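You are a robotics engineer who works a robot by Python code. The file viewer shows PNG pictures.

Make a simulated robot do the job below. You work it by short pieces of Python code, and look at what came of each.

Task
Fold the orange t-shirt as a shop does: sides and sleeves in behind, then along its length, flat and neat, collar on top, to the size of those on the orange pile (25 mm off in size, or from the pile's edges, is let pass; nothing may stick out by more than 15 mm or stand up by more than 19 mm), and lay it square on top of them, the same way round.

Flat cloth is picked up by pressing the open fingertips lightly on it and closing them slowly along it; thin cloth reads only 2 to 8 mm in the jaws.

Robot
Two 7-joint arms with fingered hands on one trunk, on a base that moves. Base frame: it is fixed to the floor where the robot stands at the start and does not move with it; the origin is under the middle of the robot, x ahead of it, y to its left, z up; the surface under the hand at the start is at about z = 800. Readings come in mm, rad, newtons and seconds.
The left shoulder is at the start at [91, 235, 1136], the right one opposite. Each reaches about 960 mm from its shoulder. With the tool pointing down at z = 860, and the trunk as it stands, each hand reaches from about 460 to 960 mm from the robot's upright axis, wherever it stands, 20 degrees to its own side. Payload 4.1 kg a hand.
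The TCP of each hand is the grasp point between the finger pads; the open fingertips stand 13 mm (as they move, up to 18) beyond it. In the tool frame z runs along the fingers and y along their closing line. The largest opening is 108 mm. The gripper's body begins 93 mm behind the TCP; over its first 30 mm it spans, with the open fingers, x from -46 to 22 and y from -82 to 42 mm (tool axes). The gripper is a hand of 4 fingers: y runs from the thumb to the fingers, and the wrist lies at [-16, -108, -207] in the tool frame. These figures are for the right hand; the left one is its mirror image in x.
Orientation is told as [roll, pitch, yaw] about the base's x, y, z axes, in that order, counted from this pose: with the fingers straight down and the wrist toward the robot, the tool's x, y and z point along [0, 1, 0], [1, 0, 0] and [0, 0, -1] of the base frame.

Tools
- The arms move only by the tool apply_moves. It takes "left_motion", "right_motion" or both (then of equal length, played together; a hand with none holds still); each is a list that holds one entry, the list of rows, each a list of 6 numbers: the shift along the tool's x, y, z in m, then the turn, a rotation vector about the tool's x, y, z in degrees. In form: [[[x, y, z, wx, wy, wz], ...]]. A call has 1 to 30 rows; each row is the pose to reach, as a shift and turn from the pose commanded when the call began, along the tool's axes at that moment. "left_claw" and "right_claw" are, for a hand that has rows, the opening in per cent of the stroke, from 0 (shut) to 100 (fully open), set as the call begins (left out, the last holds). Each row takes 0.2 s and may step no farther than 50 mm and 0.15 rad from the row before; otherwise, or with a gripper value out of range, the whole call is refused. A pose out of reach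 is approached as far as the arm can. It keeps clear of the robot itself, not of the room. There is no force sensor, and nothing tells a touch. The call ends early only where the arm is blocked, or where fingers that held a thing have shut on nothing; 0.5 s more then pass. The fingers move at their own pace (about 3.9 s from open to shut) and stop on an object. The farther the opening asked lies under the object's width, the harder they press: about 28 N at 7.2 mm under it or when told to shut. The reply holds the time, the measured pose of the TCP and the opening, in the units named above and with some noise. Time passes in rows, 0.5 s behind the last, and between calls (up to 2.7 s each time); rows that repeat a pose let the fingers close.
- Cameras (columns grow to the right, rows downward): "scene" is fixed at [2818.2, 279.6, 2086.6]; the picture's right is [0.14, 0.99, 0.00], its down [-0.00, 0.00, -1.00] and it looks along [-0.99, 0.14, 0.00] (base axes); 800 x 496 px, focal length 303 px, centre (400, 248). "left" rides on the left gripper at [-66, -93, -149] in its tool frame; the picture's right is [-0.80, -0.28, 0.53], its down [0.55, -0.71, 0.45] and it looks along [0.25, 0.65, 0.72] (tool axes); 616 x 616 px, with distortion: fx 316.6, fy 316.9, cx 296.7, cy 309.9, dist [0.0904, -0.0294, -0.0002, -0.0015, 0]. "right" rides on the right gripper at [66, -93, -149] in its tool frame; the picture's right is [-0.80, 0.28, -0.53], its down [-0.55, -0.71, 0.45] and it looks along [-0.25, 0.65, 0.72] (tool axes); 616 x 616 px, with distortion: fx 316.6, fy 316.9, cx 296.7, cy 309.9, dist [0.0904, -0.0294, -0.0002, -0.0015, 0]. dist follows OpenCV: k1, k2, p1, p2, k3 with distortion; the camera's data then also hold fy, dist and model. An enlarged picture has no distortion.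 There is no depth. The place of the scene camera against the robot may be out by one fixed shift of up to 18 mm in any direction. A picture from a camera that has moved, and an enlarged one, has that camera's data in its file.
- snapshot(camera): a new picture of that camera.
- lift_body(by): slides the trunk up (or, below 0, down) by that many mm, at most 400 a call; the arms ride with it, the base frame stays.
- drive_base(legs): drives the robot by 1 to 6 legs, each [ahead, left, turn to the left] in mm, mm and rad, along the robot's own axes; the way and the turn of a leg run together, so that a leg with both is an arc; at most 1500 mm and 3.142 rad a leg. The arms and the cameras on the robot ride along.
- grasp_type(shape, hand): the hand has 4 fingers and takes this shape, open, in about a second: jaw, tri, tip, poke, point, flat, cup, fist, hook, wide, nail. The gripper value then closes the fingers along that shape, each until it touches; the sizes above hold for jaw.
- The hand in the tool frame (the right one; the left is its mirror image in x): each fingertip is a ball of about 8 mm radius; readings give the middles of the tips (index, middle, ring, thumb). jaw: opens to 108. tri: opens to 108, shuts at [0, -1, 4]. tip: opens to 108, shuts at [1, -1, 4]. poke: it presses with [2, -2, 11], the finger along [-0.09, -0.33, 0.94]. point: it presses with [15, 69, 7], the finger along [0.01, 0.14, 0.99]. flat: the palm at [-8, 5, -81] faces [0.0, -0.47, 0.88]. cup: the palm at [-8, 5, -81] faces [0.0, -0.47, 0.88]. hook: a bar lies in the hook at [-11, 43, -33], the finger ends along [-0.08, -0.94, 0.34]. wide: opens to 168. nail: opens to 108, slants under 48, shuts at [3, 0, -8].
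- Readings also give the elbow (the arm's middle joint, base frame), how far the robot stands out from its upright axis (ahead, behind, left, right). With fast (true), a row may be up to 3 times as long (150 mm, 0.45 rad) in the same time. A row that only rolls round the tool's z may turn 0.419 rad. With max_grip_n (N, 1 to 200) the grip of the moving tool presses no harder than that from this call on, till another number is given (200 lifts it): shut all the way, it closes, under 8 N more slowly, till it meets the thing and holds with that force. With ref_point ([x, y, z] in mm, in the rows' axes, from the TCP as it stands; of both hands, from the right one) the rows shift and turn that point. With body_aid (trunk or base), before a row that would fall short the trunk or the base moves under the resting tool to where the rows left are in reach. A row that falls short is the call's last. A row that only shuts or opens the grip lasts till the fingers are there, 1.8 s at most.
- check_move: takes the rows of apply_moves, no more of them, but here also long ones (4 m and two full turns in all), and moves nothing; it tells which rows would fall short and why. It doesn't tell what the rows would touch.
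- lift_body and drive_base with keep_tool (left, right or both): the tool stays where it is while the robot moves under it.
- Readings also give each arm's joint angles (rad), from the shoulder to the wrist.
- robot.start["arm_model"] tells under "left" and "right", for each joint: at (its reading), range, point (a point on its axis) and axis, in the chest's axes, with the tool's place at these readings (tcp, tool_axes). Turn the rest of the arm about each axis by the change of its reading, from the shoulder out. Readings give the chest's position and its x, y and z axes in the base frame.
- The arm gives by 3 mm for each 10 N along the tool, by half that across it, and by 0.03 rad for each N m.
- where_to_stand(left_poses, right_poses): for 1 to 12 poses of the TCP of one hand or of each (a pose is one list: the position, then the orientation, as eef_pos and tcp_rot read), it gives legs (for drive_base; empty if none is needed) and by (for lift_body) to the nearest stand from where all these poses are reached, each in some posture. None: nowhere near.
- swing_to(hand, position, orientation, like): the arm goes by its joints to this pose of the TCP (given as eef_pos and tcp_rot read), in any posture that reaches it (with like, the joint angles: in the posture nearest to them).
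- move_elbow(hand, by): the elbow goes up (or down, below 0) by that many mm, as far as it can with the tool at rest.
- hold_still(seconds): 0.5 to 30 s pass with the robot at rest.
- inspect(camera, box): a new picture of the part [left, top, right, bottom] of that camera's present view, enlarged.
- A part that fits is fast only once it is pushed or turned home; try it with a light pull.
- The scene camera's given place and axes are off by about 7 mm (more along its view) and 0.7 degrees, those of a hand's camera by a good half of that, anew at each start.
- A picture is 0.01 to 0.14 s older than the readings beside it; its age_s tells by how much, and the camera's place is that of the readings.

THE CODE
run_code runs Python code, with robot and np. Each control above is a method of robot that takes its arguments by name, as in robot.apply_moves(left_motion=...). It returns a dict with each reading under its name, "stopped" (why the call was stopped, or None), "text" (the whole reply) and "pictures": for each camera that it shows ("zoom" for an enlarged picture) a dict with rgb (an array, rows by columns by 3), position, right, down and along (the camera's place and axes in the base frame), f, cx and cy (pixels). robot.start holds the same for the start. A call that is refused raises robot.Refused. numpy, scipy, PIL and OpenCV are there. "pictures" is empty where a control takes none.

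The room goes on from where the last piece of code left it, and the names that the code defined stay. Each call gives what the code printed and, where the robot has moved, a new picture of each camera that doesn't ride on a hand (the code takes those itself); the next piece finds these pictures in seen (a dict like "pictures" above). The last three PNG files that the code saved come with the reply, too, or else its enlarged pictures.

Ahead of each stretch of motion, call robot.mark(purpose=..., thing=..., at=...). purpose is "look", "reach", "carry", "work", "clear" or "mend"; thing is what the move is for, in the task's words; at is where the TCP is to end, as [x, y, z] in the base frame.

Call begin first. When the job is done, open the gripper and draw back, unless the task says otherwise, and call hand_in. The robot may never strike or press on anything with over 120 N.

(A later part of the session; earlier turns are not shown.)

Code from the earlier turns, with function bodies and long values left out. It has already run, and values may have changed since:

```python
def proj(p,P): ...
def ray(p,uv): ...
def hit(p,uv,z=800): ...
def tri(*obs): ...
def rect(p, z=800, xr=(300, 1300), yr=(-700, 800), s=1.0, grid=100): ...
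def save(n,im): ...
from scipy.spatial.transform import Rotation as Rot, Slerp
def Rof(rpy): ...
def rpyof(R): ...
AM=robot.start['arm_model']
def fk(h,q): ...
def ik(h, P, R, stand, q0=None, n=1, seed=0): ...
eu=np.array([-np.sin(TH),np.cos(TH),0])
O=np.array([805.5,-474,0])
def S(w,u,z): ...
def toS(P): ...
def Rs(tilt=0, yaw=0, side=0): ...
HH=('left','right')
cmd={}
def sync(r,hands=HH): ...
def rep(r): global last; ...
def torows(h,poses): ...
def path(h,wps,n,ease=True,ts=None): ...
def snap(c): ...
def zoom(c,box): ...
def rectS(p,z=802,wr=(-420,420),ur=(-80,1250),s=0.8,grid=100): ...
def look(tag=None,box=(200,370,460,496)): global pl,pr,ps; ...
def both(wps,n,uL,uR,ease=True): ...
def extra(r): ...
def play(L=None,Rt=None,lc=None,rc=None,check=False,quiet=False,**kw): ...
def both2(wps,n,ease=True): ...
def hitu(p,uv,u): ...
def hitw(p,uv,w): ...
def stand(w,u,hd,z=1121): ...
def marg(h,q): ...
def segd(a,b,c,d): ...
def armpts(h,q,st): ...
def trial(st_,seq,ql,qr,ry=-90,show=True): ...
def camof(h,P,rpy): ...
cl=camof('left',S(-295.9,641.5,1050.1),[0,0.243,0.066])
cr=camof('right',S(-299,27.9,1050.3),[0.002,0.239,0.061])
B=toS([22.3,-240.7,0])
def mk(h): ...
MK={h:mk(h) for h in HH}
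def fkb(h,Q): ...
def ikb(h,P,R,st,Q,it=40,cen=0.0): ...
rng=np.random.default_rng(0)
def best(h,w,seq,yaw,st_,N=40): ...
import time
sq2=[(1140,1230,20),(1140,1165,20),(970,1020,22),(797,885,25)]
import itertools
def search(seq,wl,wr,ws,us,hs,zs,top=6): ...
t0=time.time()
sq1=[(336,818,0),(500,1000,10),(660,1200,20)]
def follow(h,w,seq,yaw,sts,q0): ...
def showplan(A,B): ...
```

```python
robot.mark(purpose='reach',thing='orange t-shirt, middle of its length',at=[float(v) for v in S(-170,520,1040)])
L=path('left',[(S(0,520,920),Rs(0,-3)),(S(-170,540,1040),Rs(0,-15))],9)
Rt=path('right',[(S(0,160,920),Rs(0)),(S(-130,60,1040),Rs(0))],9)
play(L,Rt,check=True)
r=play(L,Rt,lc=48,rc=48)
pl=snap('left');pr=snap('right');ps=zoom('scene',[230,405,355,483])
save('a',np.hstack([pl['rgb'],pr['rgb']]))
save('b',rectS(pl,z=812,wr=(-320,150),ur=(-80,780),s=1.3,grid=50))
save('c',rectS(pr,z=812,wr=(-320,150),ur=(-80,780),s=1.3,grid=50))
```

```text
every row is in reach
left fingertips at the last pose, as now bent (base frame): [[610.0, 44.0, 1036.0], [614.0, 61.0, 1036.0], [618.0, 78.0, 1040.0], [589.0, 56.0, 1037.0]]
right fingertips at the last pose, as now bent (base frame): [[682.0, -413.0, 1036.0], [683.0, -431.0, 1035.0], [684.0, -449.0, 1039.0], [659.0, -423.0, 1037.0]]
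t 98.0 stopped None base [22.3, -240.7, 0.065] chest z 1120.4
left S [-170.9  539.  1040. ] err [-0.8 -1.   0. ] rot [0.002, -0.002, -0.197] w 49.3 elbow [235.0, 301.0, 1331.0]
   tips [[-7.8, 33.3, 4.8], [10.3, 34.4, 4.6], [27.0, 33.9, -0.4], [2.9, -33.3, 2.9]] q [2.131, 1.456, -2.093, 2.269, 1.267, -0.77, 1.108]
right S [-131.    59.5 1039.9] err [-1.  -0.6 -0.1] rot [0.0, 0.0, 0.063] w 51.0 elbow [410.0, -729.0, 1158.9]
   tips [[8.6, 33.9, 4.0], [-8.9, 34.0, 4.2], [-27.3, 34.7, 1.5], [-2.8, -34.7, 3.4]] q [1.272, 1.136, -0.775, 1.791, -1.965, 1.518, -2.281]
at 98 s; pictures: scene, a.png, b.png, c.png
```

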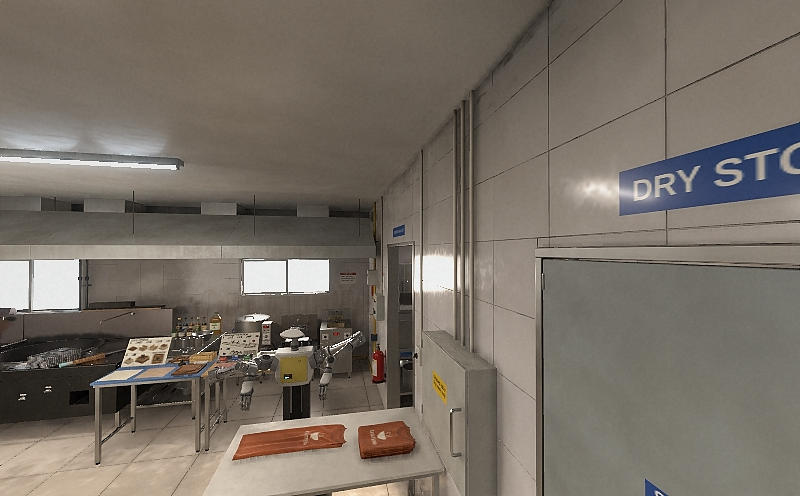

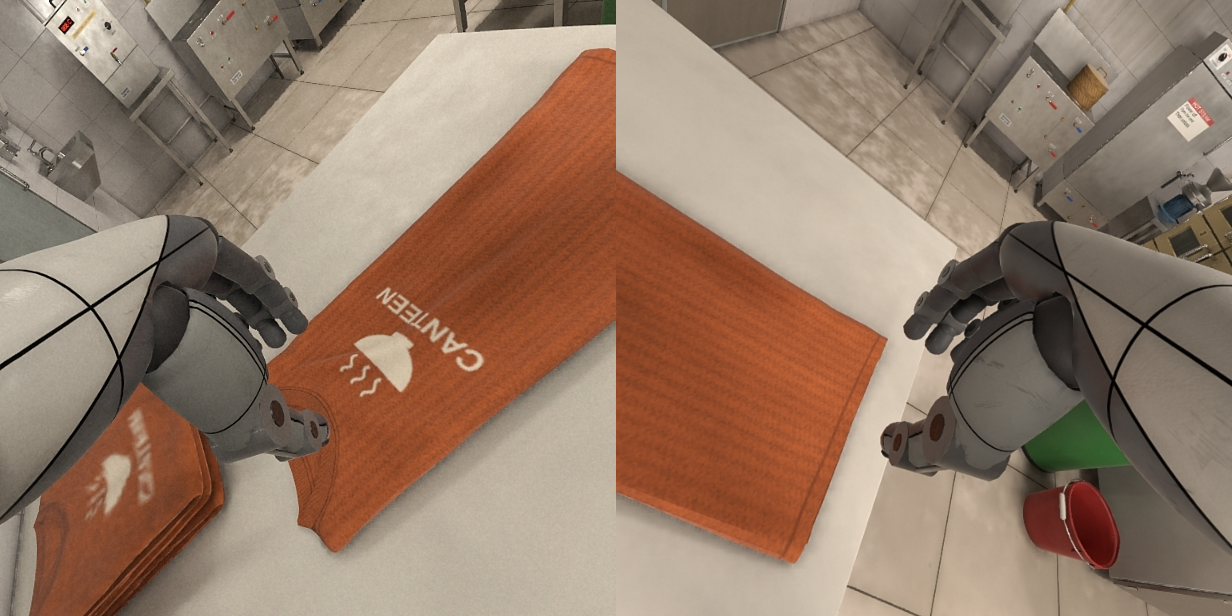

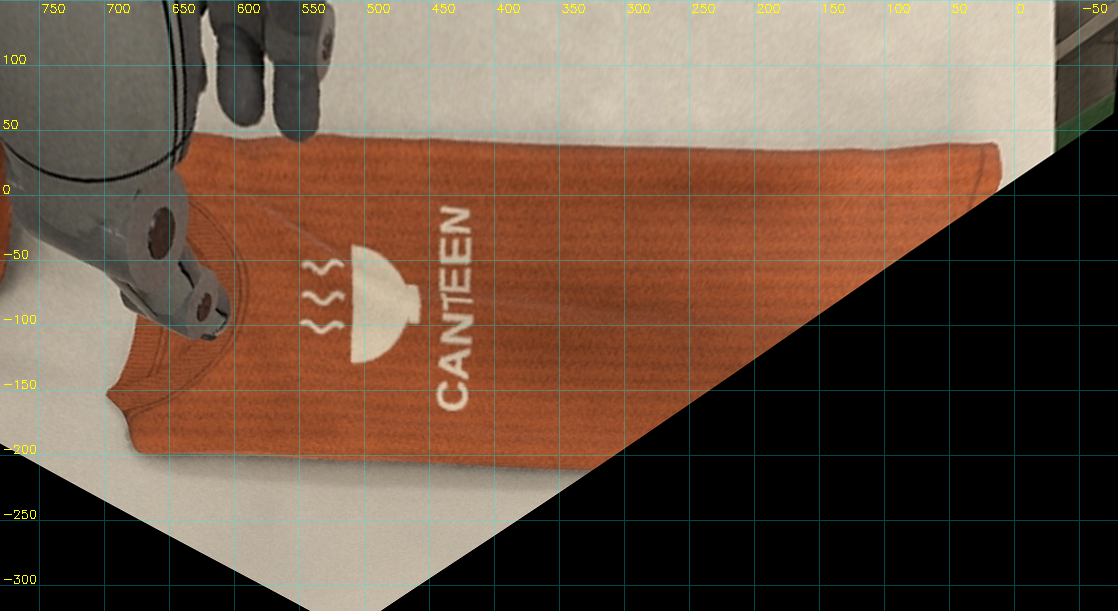

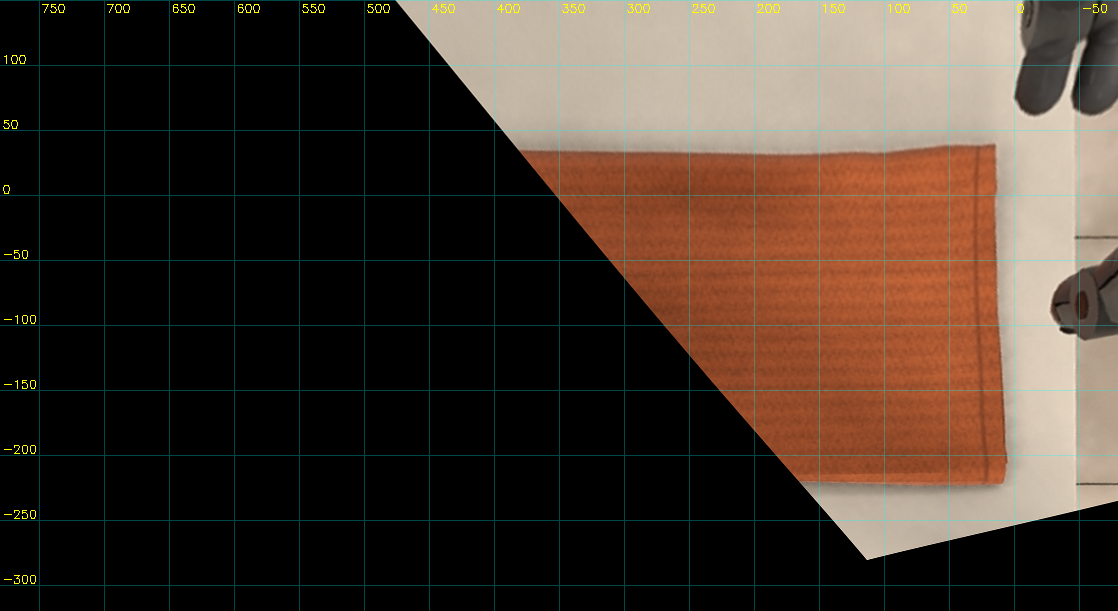

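```python
robot.mark(purpose='mend',thing='orange t-shirt, widen the strip: take the far fold',at=[float(v) for v in S(30,34,815)])
L=path('left',[(S(-20,620,920),Rs(-3,-3)),(S(38,638,850),Rs(-5)),(S(40,638,835),Rs(-5))],11)
Rt=path('right',[(S(-20,42,920),Rs(-3)),(S(28,36,850),Rs(-5)),(S(30,36,835),Rs(-5))],11)
play(L,Rt,check=True)
r=play(L,Rt,lc=32,rc=32)
pl=snap('left');pr=snap('right')
save('a',np.hstack([pl['rgb'],pr['rgb']]))
save('b',np.hstack([rectS(pl,z=812,wr=(-120,150),ur=(480,780),s=2,grid=50),rectS(pr,z=812,wr=(-120,150),ur=(-80,220),s=2,grid=50)]))
```

```text
every row is in reach
left fingertips at the last pose, as now bent (base frame): [[838.0, 159.0, 828.0], [838.0, 177.0, 828.0], [837.0, 194.0, 832.0], [771.0, 166.0, 835.0]]
right fingertips at the last pose, as now bent (base frame): [[865.0, -425.0, 829.0], [867.0, -443.0, 828.0], [868.0, -461.0, 831.0], [799.0, -442.0, 835.0]]
t 100.8 stopped None base [22.3, -240.7, 0.065] chest z 1120.9
left S [ 39.8 637.6 835.5] err [-0.2 -0.5  0.5] rot [-0.002, 0.087, 0.063] w 34.7 elbow [404.0, 218.0, 1208.0]
   tips [[-7.8, 24.9, 3.7], [9.7, 24.7, 4.7], [26.3, 26.5, 0.3], [1.5, -25.1, 2.9]] q [1.625, 0.96, -2.086, 1.34, 1.501, -0.503, 0.888]
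right S [ 29.5  35.8 835.6] err [-0.5 -0.2  0.6] rot [0.002, 0.085, 0.064] w 36.0 elbow [461.0, -643.0, 1058.0]
   tips [[8.0, 25.1, 2.8], [-9.4, 25.3, 3.6], [-26.6, 26.4, 1.1], [-2.3, -26.2, 3.5]] q [1.138, 0.796, -0.895, 1.068, -2.098, 1.122, -2.672]
at 101 s; pictures: scene, a.png, b.png
```

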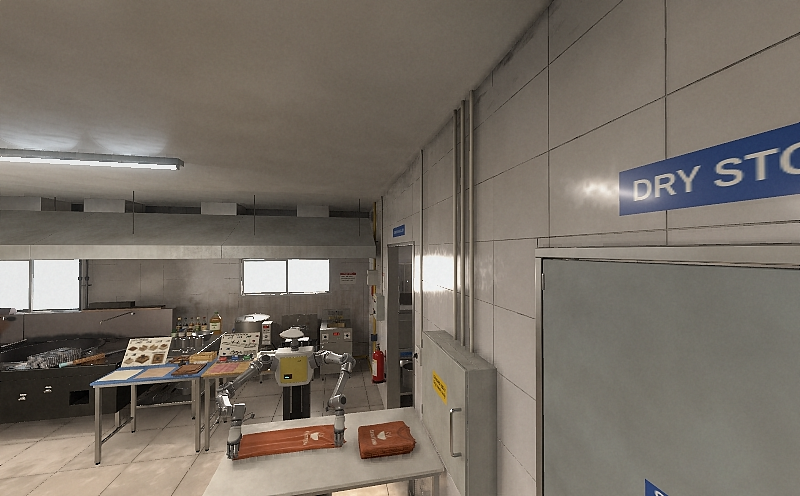

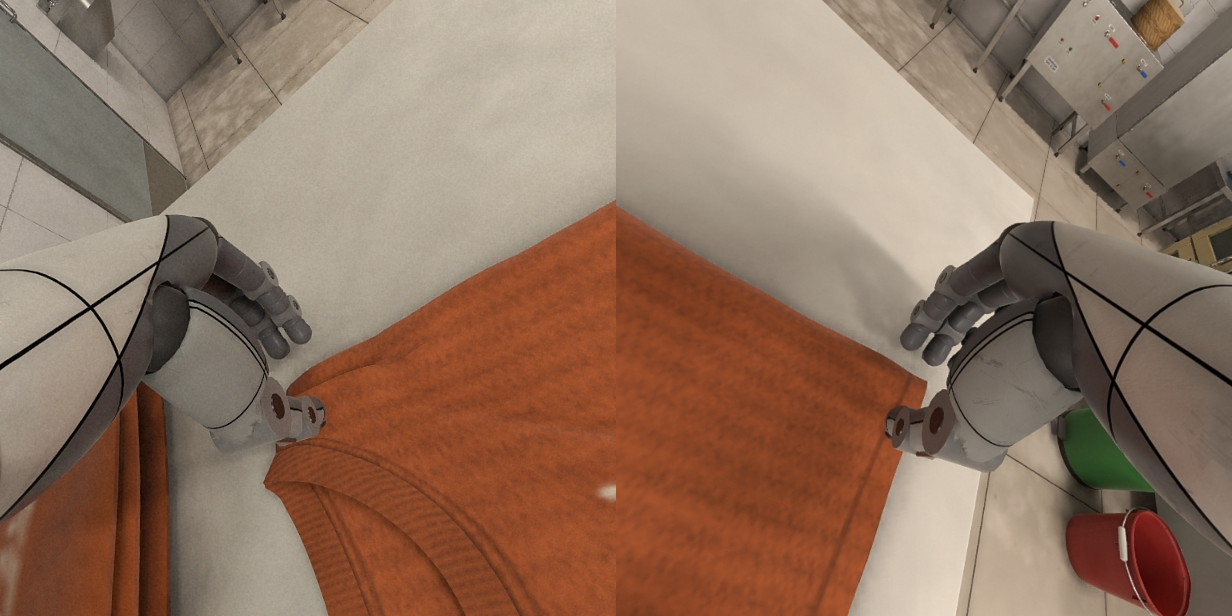

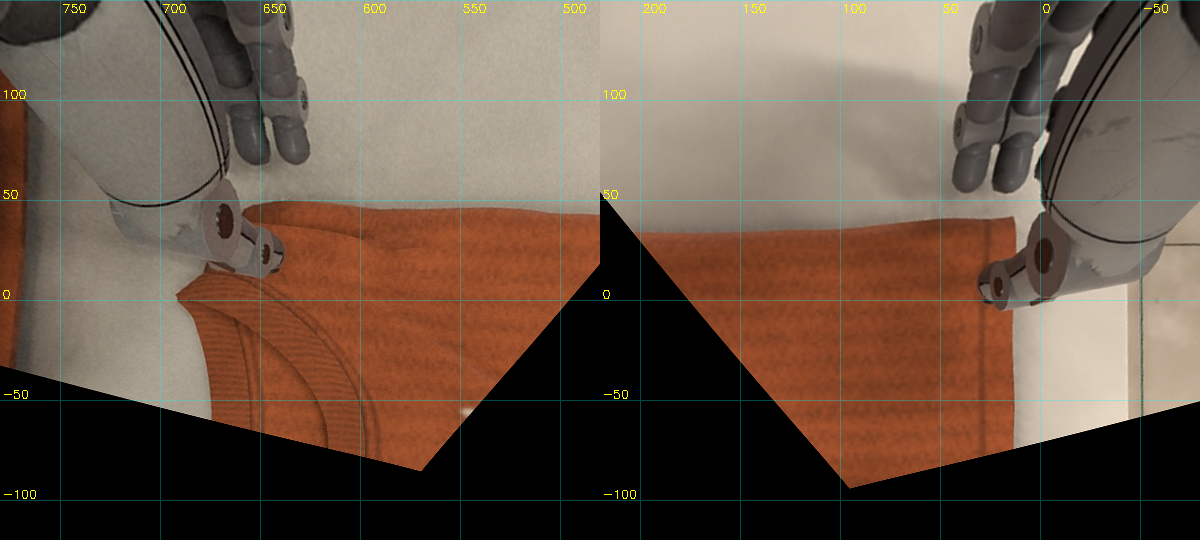

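```python
L=path('left',[(S(42,635,812),Rs(-5))],3);Rt=path('right',[(S(34,37,812.5),Rs(-5))],3)
r=play(L,Rt)
r=play([cmd['left']]*2,[cmd['right']]*2,lc=0,rc=0)
look()
```

```text
t 101.9 stopped None base [22.3, -240.7, 0.065] chest z 1121.0
left S [ 43.1 634.9 815.5] err [1.1 0.  3.5] rot [-0.003, 0.082, 0.063] w 35.0 elbow [411.0, 211.0, 1195.0]
   tips [[-7.8, 24.9, 3.7], [9.7, 24.7, 4.7], [26.3, 26.5, 0.3], [2.1, -25.5, 2.9]] q [1.595, 0.927, -2.105, 1.307, 1.482, -0.464, 0.916]
right S [ 33.7  36.9 814.6] err [-0.3 -0.2  2.1] rot [0.002, 0.084, 0.065] w 36.0 elbow [462.0, -636.0, 1048.0]
   tips [[8.1, 24.7, 3.2], [-9.4, 25.3, 3.6], [-26.6, 26.4, 1.1], [-2.3, -26.2, 3.5]] q [1.121, 0.768, -0.904, 1.025, -2.107, 1.08, -2.686]
t 104.6 stopped None base [22.3, -240.7, 0.065] chest z 1120.9
left S [ 42.  634.5 815. ] err [ 0.1 -0.5  3. ] rot [-0.002, 0.087, 0.063] w 0.0 elbow [411.0, 210.0, 1194.0]
   tips [[-8.6, 1.8, 3.8], [14.5, 2.1, 3.8], [26.7, -1.0, -0.1], [0.0, -13.1, 3.1]] q [1.595, 0.925, -2.103, 1.306, 1.492, -0.471, 0.906]
right S [ 33.4  37.2 814.6] err [-0.6  0.1  2.1] rot [0.002, 0.085, 0.065] w 0.0 elbow [463.0, -635.0, 1048.0]
   tips [[8.8, 5.9, 4.1], [-12.1, 1.0, 3.8], [-26.2, -1.2, 0.4], [1.2, -10.2, 2.7]] q [1.122, 0.766, -0.904, 1.019, -2.105, 1.084, -2.688]
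at 105 s; pictures: scene, a.png, b.png
```

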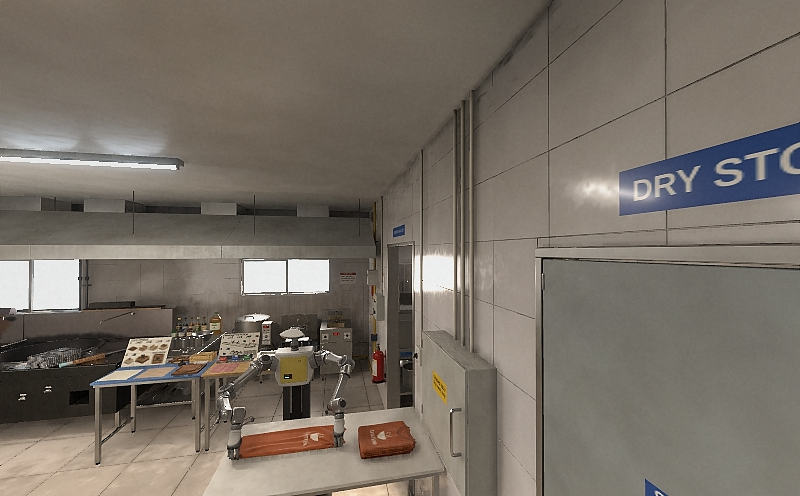

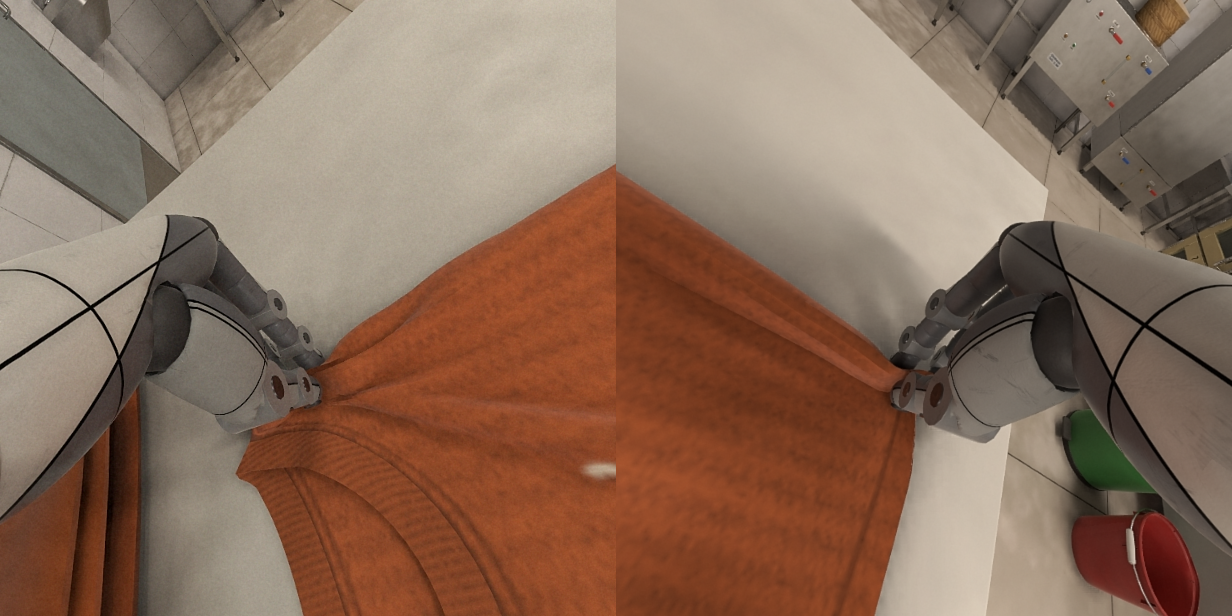

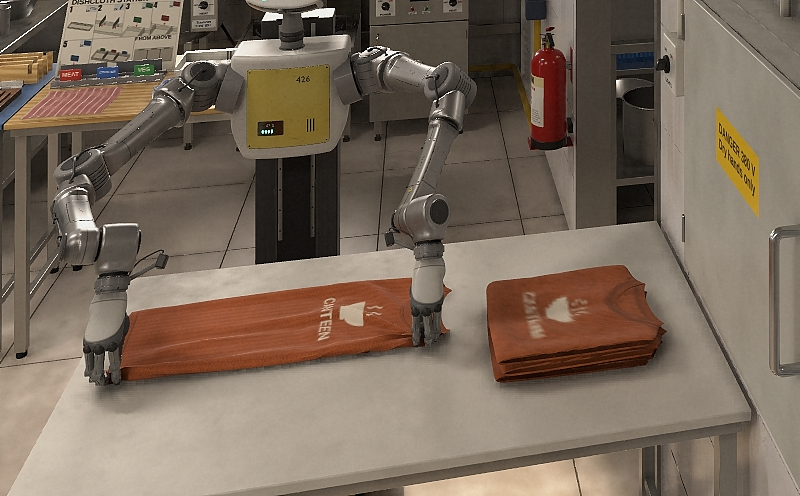

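```python
robot.mark(purpose='mend',thing='orange t-shirt, set the near fold 20 mm farther out',at=[float(v) for v in S(-120,33,1110)])
def both3(wps,n,ease=True,dw=3):
    return path('left',[(S(w+dw,uL,z),Rs(t)) for w,z,t,uL,uR in wps],n,ease),path('right',[(S(w-dw,uR,z),Rs(t)) for w,z,t,uL,uR in wps],n,ease)
L,Rt=both3([(24,875,-5,638,34),(-20,950,-5,639,33),(-75,1020,-5,639,33),(-135,1105,-5,639,33)],15)
play(L,Rt,check=True)
L2,R2=L,Rt
r=play(L2[:7],R2[:7])
look()
save('c',zoom('scene',[225,400,360,484])['rgb'])
```

```text
every row is in reach
left fingertips at the last pose, as now bent (base frame): [[635.0, 146.0, 1101.0], [634.0, 169.0, 1101.0], [630.0, 183.0, 1105.0], [620.0, 154.0, 1103.0]]
right fingertips at the last pose, as now bent (base frame): [[669.0, -441.0, 1101.0], [666.0, -463.0, 1101.0], [666.0, -477.0, 1105.0], [655.0, -450.0, 1103.0]]
t 106.6 stopped None base [22.3, -240.7, 0.065] chest z 1121.4
left S [-20.6 638.7 955.5] err [-0.3 -0.4  0.7] rot [-0.002, 0.084, 0.063] w 0.0 elbow [337.0, 257.0, 1291.0]
   tips [[-8.6, 1.8, 3.8], [13.9, 0.7, 3.6], [26.7, -1.0, -0.1], [0.0, -13.1, 3.1]] q [1.871, 1.185, -2.108, 1.663, 1.485, -0.656, 0.941]
right S [-27.7  32.2 956.3] err [-1.1 -0.8  1.1] rot [0.002, 0.082, 0.065] w 0.0 elbow [442.0, -689.0, 1114.0]
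   tips [[8.8, 3.7, 4.3], [-8.9, 2.6, 5.7], [-27.3, 0.2, 1.0], [1.2, -10.2, 2.7]] q [1.215, 0.972, -0.836, 1.365, -2.019, 1.349, -2.557]
at 108 s; pictures: scene, a.png, b.png, c.png
```

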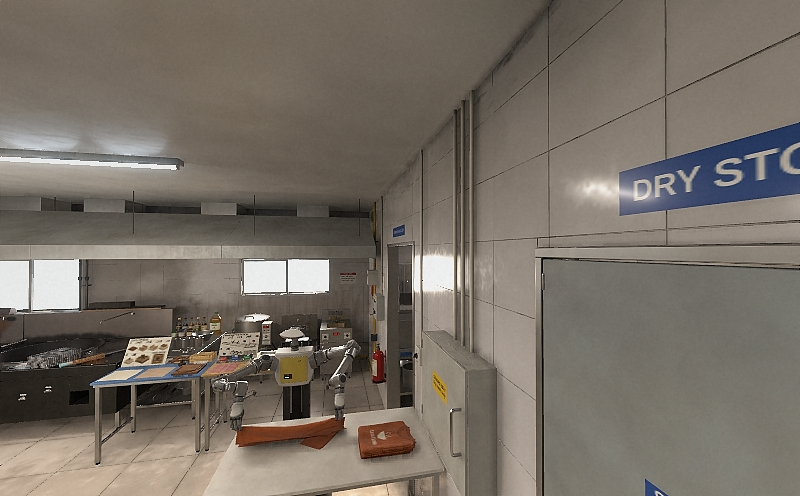

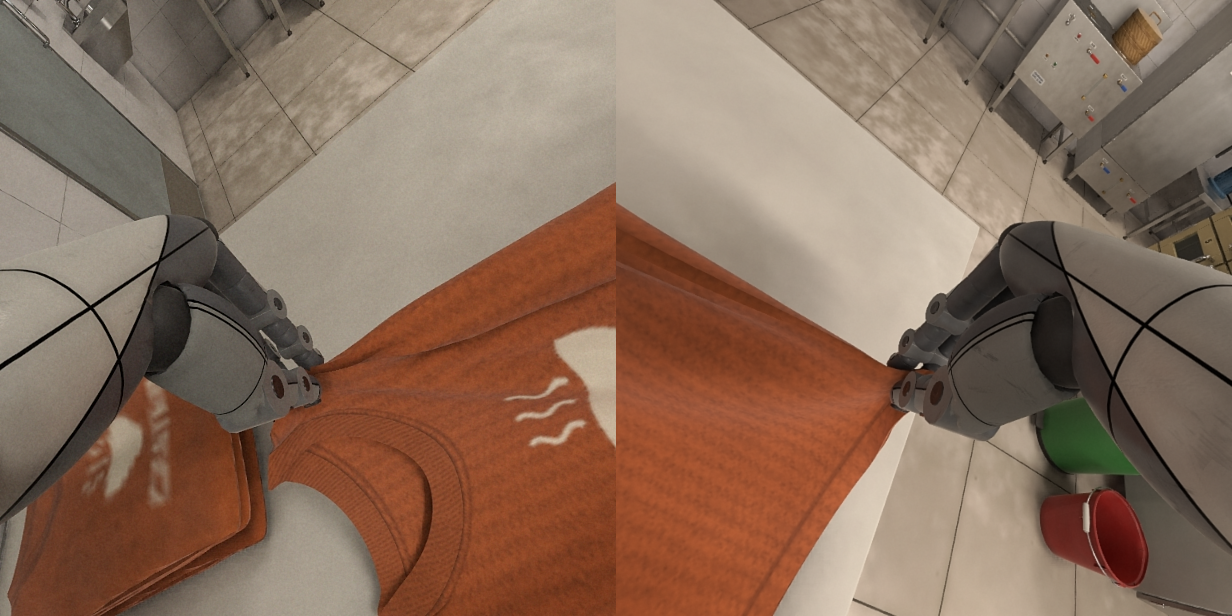

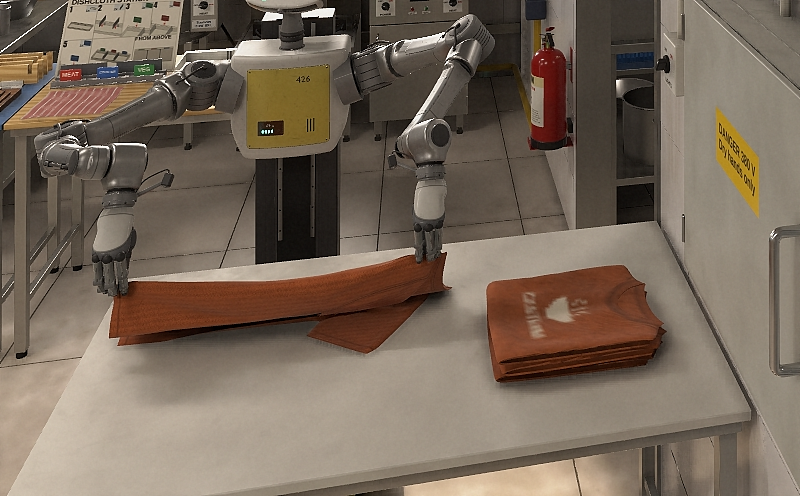

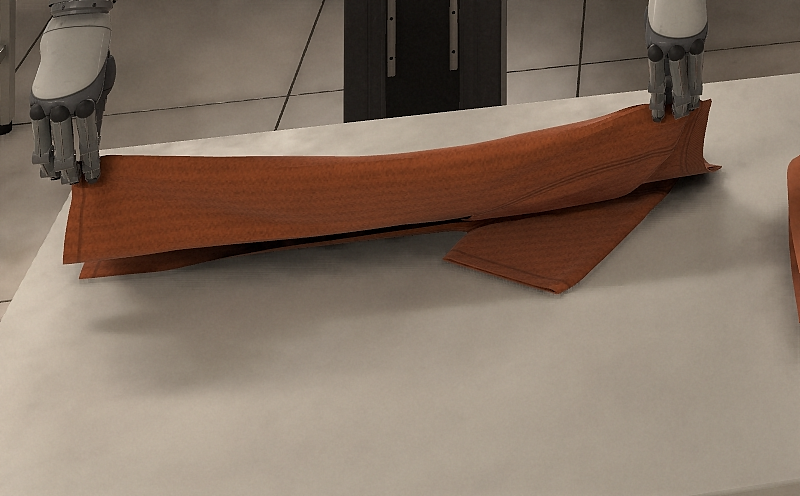

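```python
L,Rt=both3([(-75,1020,-5,643,29),(-150,1105,-6,643,29)],9)
r=play(L,Rt)
look()
save('c',rectS(ps,z=803,wr=(-350,150),ur=(-80,780),s=1.3,grid=50))
```

```text
t 109.9 stopped None base [22.3, -240.7, 0.065] chest z 1120.6
left S [-147.8  642.4 1105.1] err [-0.8 -0.7  0.1] rot [0.002, 0.101, 0.066] w 0.0 elbow [210.0, 305.0, 1342.0]
   tips [[-8.6, 1.8, 3.8], [13.9, 0.7, 3.6], [26.7, -1.0, -0.1], [0.0, -13.1, 3.1]] q [2.239, 1.506, -2.072, 2.012, 1.623, -1.011, 0.894]
right S [-153.8   29.5 1105.3] err [-0.9  0.5  0.3] rot [0.0, 0.099, 0.063] w 0.0 elbow [399.0, -736.0, 1193.0]
   tips [[8.8, 3.7, 4.3], [-9.1, 2.4, 5.3], [-27.3, 0.2, 1.0], [1.2, -10.2, 2.7]] q [1.363, 1.197, -0.733, 1.696, -1.792, 1.649, -2.395]
at 111 s; pictures: scene, a.png, b.png, c.png
```

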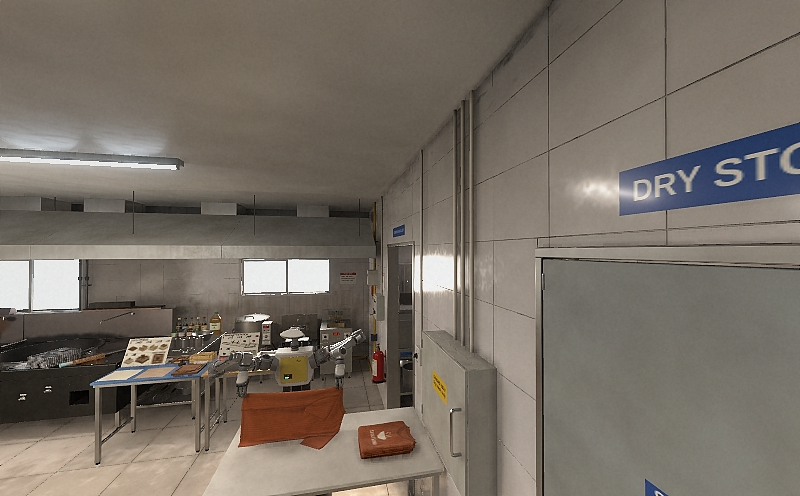

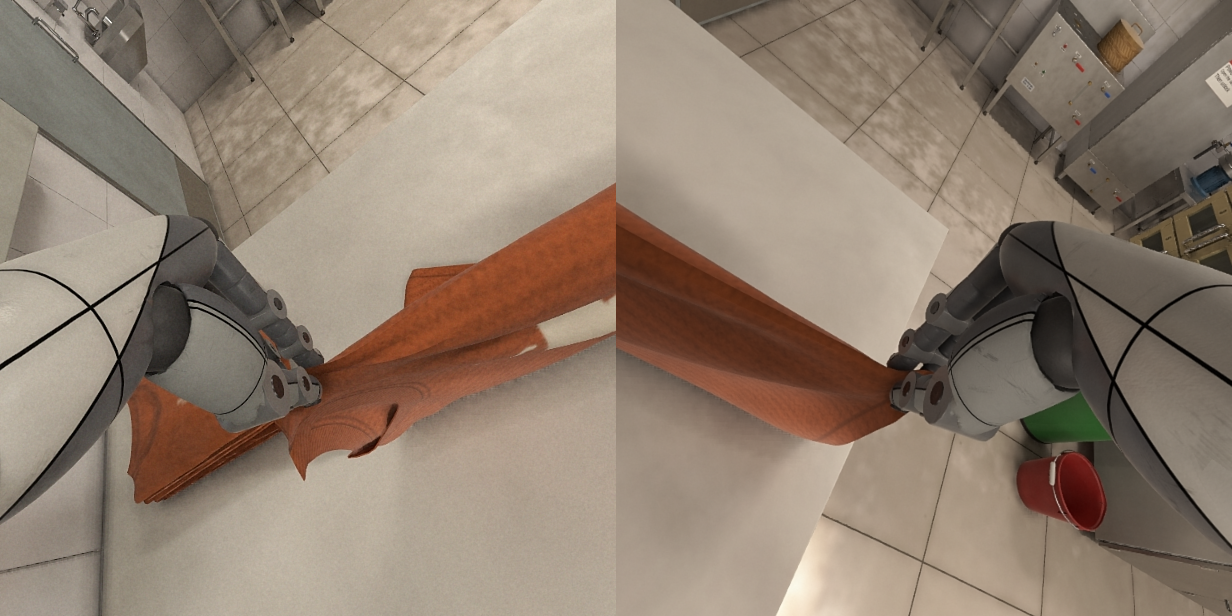

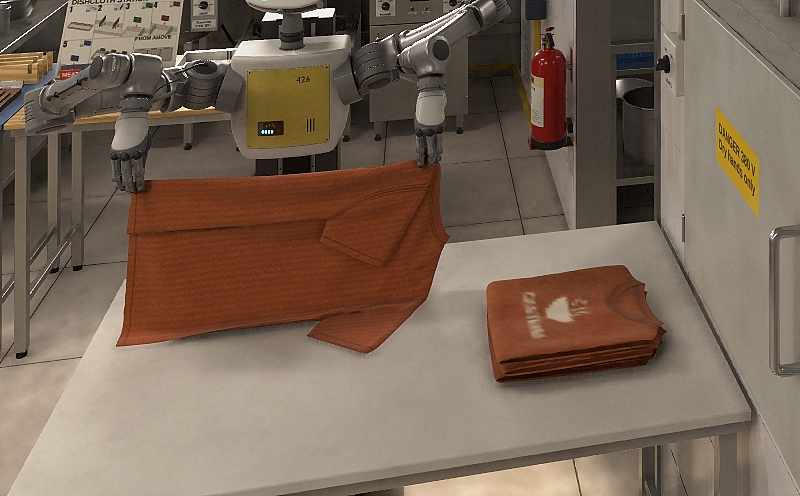

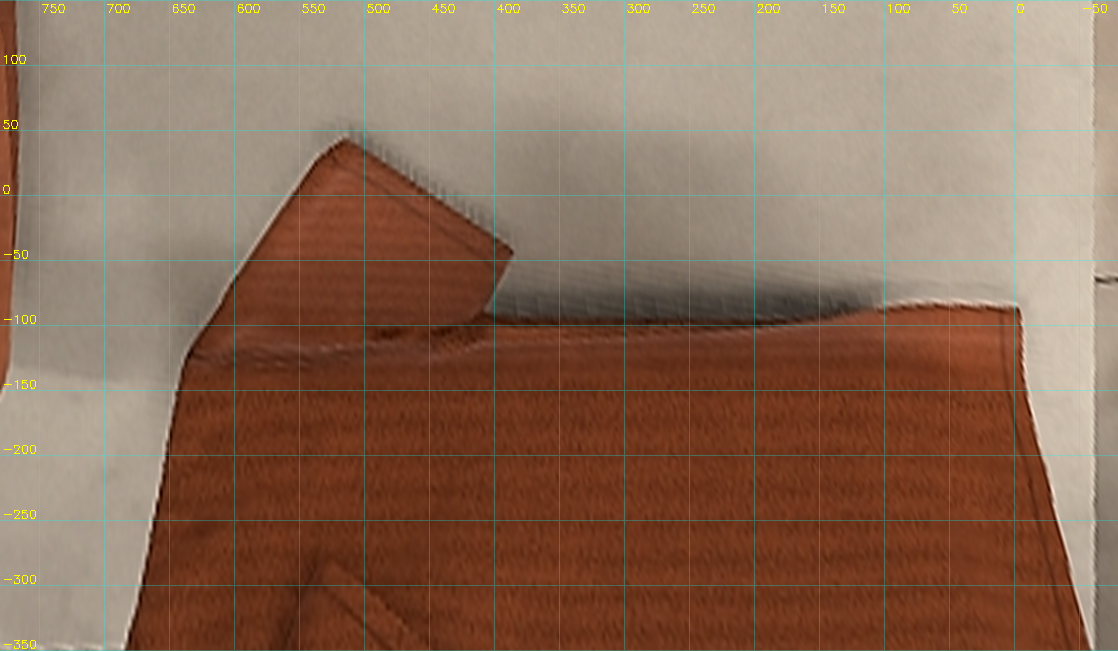

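```python
L,Rt=both3([(-220,1104,-9,645,27),(-280,1084,-13,645,27)],7,dw=2)
r=play(L,Rt)
look()
save('c',rectS(ps,z=803,wr=(-420,100),ur=(-80,780),s=1.3,grid=50))
save('d',np.hstack([rectS(pl,z=803,wr=(-420,100),ur=(330,780),s=1.3,grid=50),rectS(pr,z=803,wr=(-420,100),ur=(-80,330),s=1.3,grid=50)]))
```

```text
t 113.5 stopped None base [22.3, -240.7, 0.065] chest z 1121.5
left S [-277.9  644.9 1083. ] err [ 0.2 -0.1 -1. ] rot [0.0, 0.229, 0.063] w 0.0 elbow [130.0, 343.0, 1306.0]
   tips [[-8.8, 3.0, 4.5], [14.5, 1.6, 2.8], [26.7, -1.0, -0.1], [0.0, -13.1, 3.1]] q [2.356, 1.759, -2.08, 2.332, 1.67, -1.22, 0.948]
right S [-281.9   27.  1083.4] err [ 0.1  0.  -0.6] rot [0.002, 0.227, 0.059] w 0.0 elbow [352.0, -777.0, 1195.0]
   tips [[8.8, 3.7, 4.3], [-9.1, 2.4, 5.3], [-27.3, 0.2, 1.0], [1.2, -10.2, 2.7]] q [1.267, 1.347, -0.651, 2.021, -1.593, 1.738, -2.19]
at 114 s; pictures: scene, b.png, c.png, d.png
```

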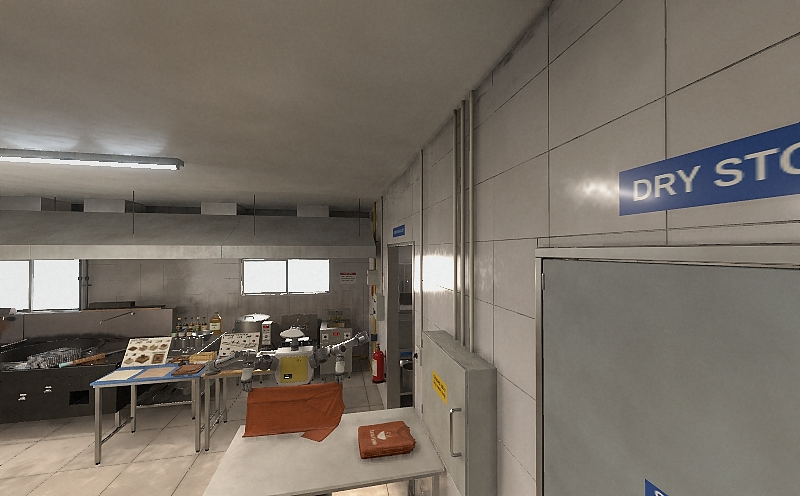

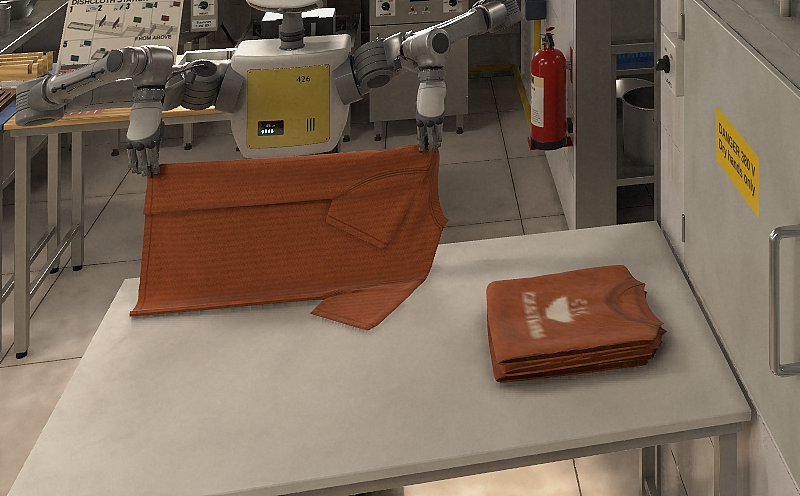

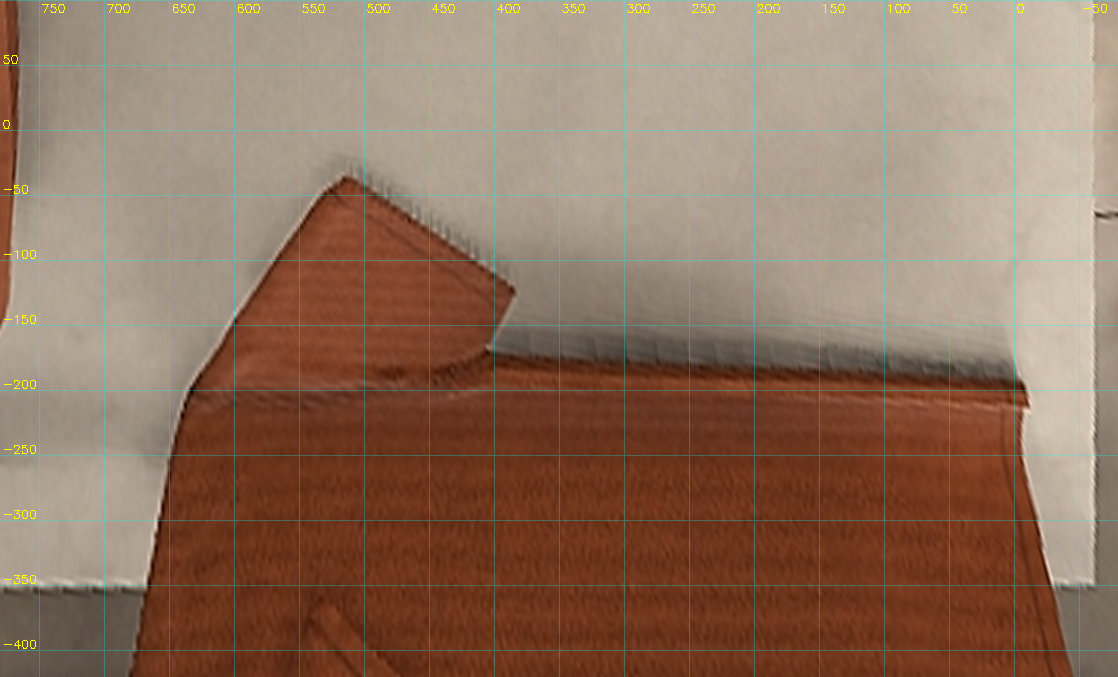

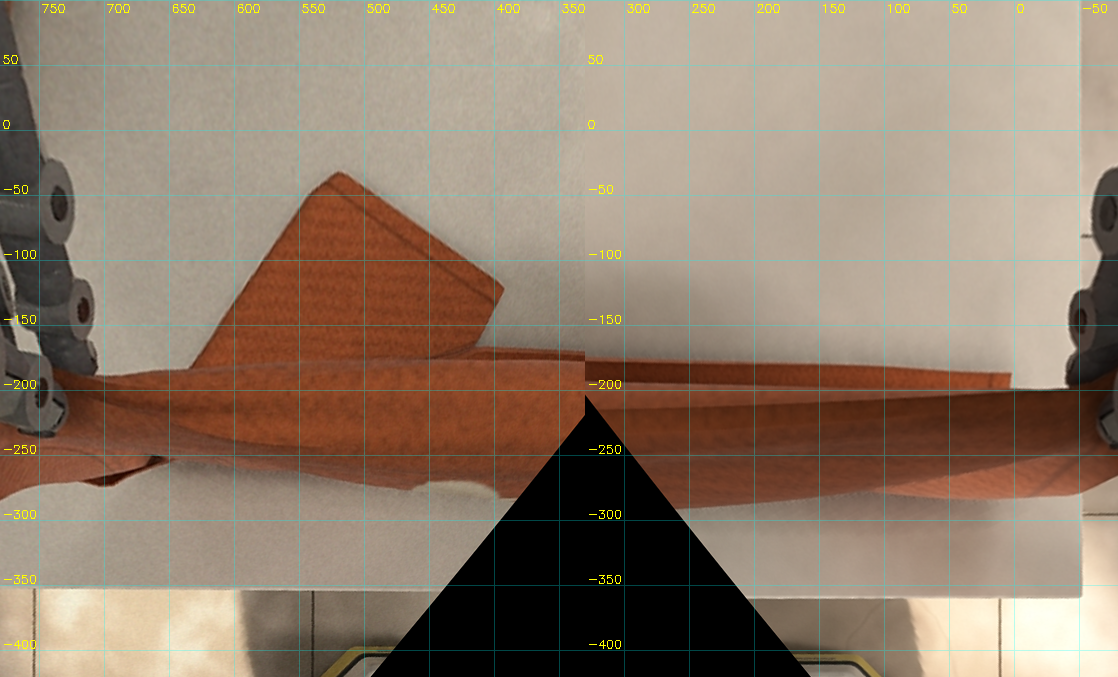

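```python
robot.mark(purpose='work',thing='orange t-shirt, fold the far side and sleeve behind',at=[float(v) for v in S(24,27,824)])
Lw=[(-244,1078,-14),(-216,1053,-15),(-186,1025,-15),(-92,932,-16),(-51,900,-16),(44,824,-16)]
Rw=[(-260,1076,-14),(-236,1053,-15),(-207,1025,-15),(-112,932,-16),(-69,900,-16),(25,824,-16)]
dd=np.linalg.norm(np.diff(np.array([(-280,1084)]+[x[:2] for x in Rw],float),axis=0),axis=1);ts=np.r_[0,np.cumsum(dd)]/dd.sum()
L2=path('left',[(S(w,645,z),Rs(t)) for w,z,t in Lw],24,ts=ts);R2=path('right',[(S(w,27,z),Rs(t)) for w,z,t in Rw],24,ts=ts)
play(L2,R2,check=True)
r=play(L2[:13],R2[:13])
look()
save('c',zoom('scene',[225,395,360,479])['rgb'])
save('d',np.hstack([rectS(pl,z=812,wr=(-420,100),ur=(330,780),s=1.3,grid=50),rectS(pr,z=812,wr=(-420,100),ur=(-80,330),s=1.3,grid=50)]))
save('a',np.hstack([pl['rgb'],pr['rgb']]))
```

```text
every row is in reach
left fingertips at the last pose, as now bent (base frame): [[811.0, 163.0, 820.0], [809.0, 186.0, 821.0], [806.0, 199.0, 825.0], [795.0, 171.0, 825.0]]
right fingertips at the last pose, as now bent (base frame): [[830.0, -437.0, 818.0], [829.0, -455.0, 819.0], [830.0, -473.0, 824.0], [818.0, -445.0, 824.0]]
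t 117.6 stopped None base [22.3, -240.7, 0.065] chest z 1122.4
left S [-96.8 644.5 936.4] err [-0.9 -0.6  1. ] rot [0.0, 0.278, 0.059] w 0.0 elbow [313.0, 271.0, 1303.0]
   tips [[-8.8, 3.0, 4.5], [14.5, 1.6, 2.8], [26.7, -1.0, -0.1], [0.1, -11.9, 2.8]] q [1.923, 1.253, -2.15, 1.796, 1.637, -0.778, 0.855]
right S [-117.1   26.4  935.5] err [-1.  -0.6  0.1] rot [0.002, 0.278, 0.063] w 0.0 elbow [418.0, -720.0, 1112.0]
   tips [[8.8, 3.7, 4.3], [-9.1, 2.4, 5.3], [-27.3, 0.2, 1.0], [1.2, -10.2, 2.7]] q [1.154, 1.061, -0.845, 1.546, -1.887, 1.497, -2.475]
at 119 s; pictures: scene, c.png, d.png, a.png
```

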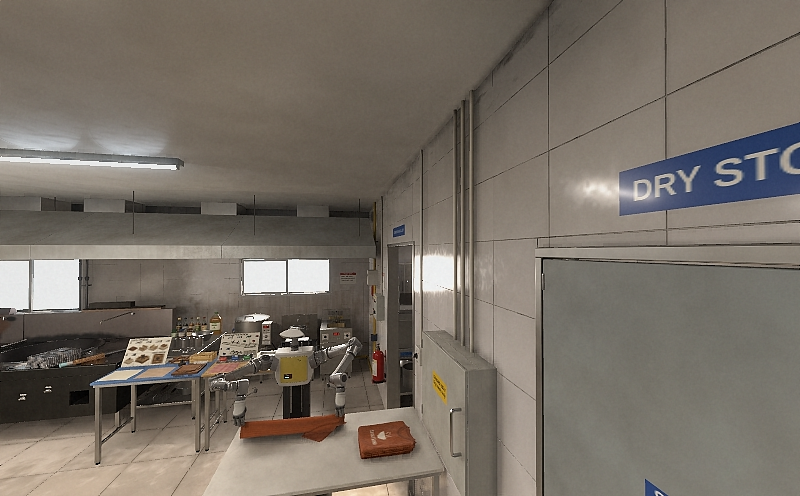

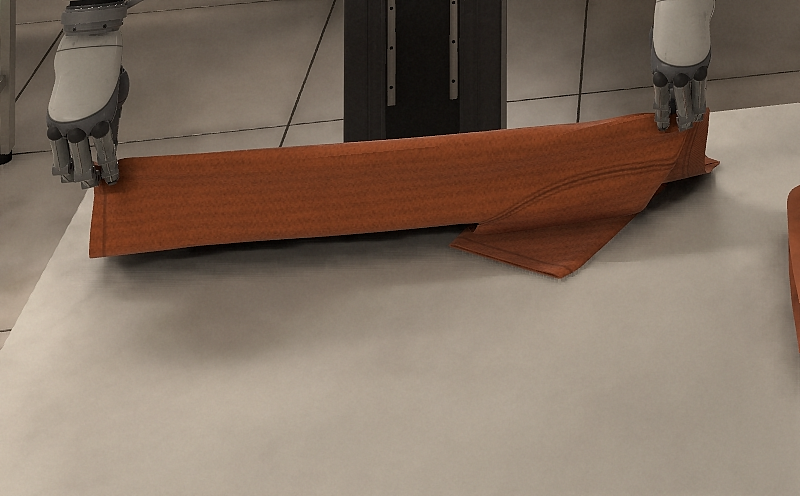

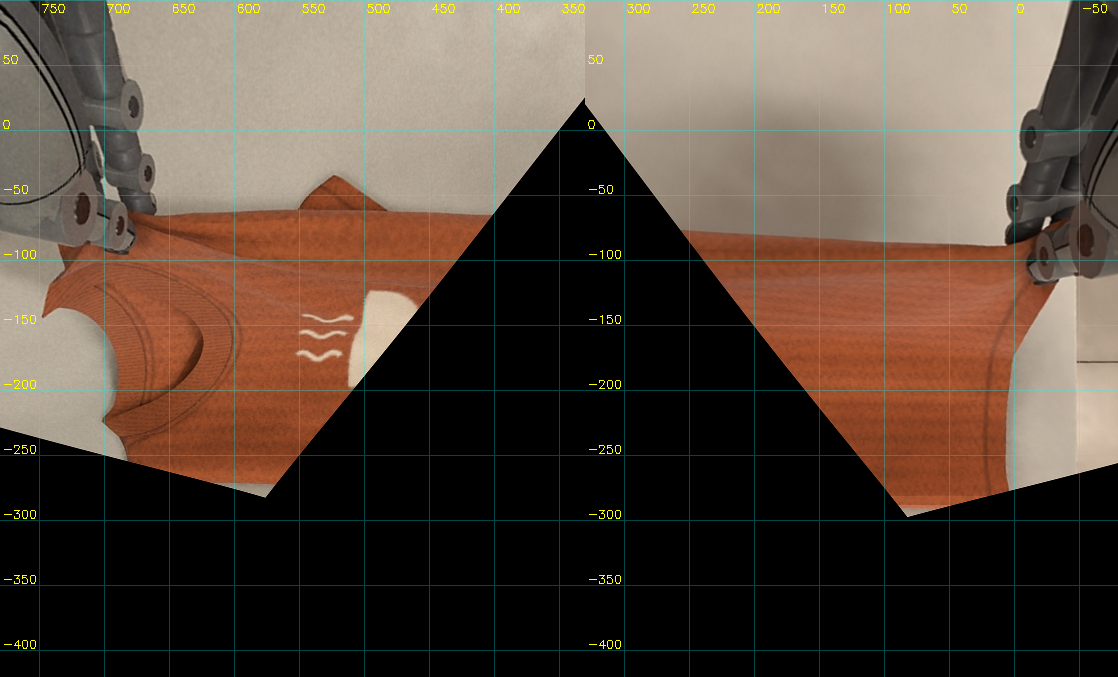

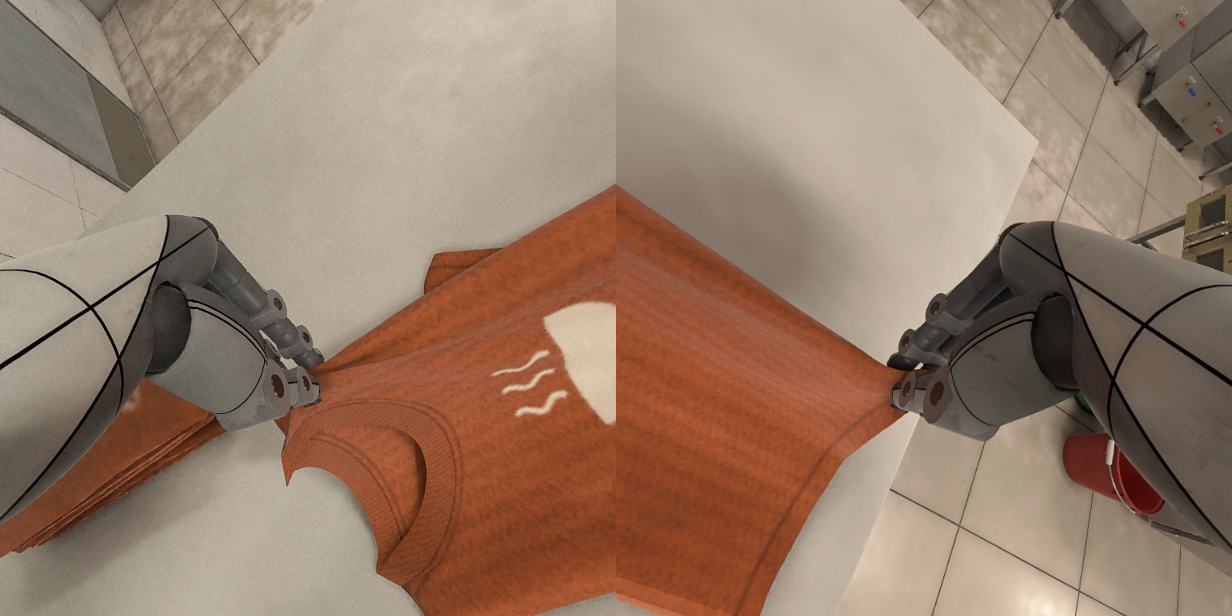

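```python
r=play(L2[13:],R2[13:])
look()
save('c',np.hstack([rectS(pl,z=812,wr=(-320,150),ur=(330,780),s=1.3,grid=50),rectS(pr,z=812,wr=(-320,150),ur=(-80,330),s=1.3,grid=50)]))
save('d',rectS(ps,z=812,wr=(-370,150),ur=(-80,780),s=1.3,grid=50))
```

```text
t 121.5 stopped None base [22.3, -240.7, 0.065] chest z 1120.5
left S [ 44.2 644.5 824.6] err [ 0.2 -0.5  0.6] rot [0.0, 0.279, 0.059] w 0.0 elbow [432.0, 182.0, 1173.0]
   tips [[-8.8, 3.0, 4.5], [14.5, 1.6, 2.8], [26.7, -1.0, -0.1], [0.1, -11.9, 2.8]] q [1.548, 0.829, -1.923, 1.009, 1.88, -0.791, 0.442]
right S [ 24.4  27.  824.5] err [-0.6 -0.   0.5] rot [0.002, 0.278, 0.063] w 0.0 elbow [478.0, -610.0, 1065.0]
   tips [[8.8, 3.7, 4.3], [-9.1, 2.4, 5.3], [-27.3, 0.2, 1.0], [1.2, -10.2, 2.7]] q [1.199, 0.719, -0.918, 0.829, -1.972, 1.237, -2.841]
at 122 s; pictures: scene, b.png, c.png, d.png
```

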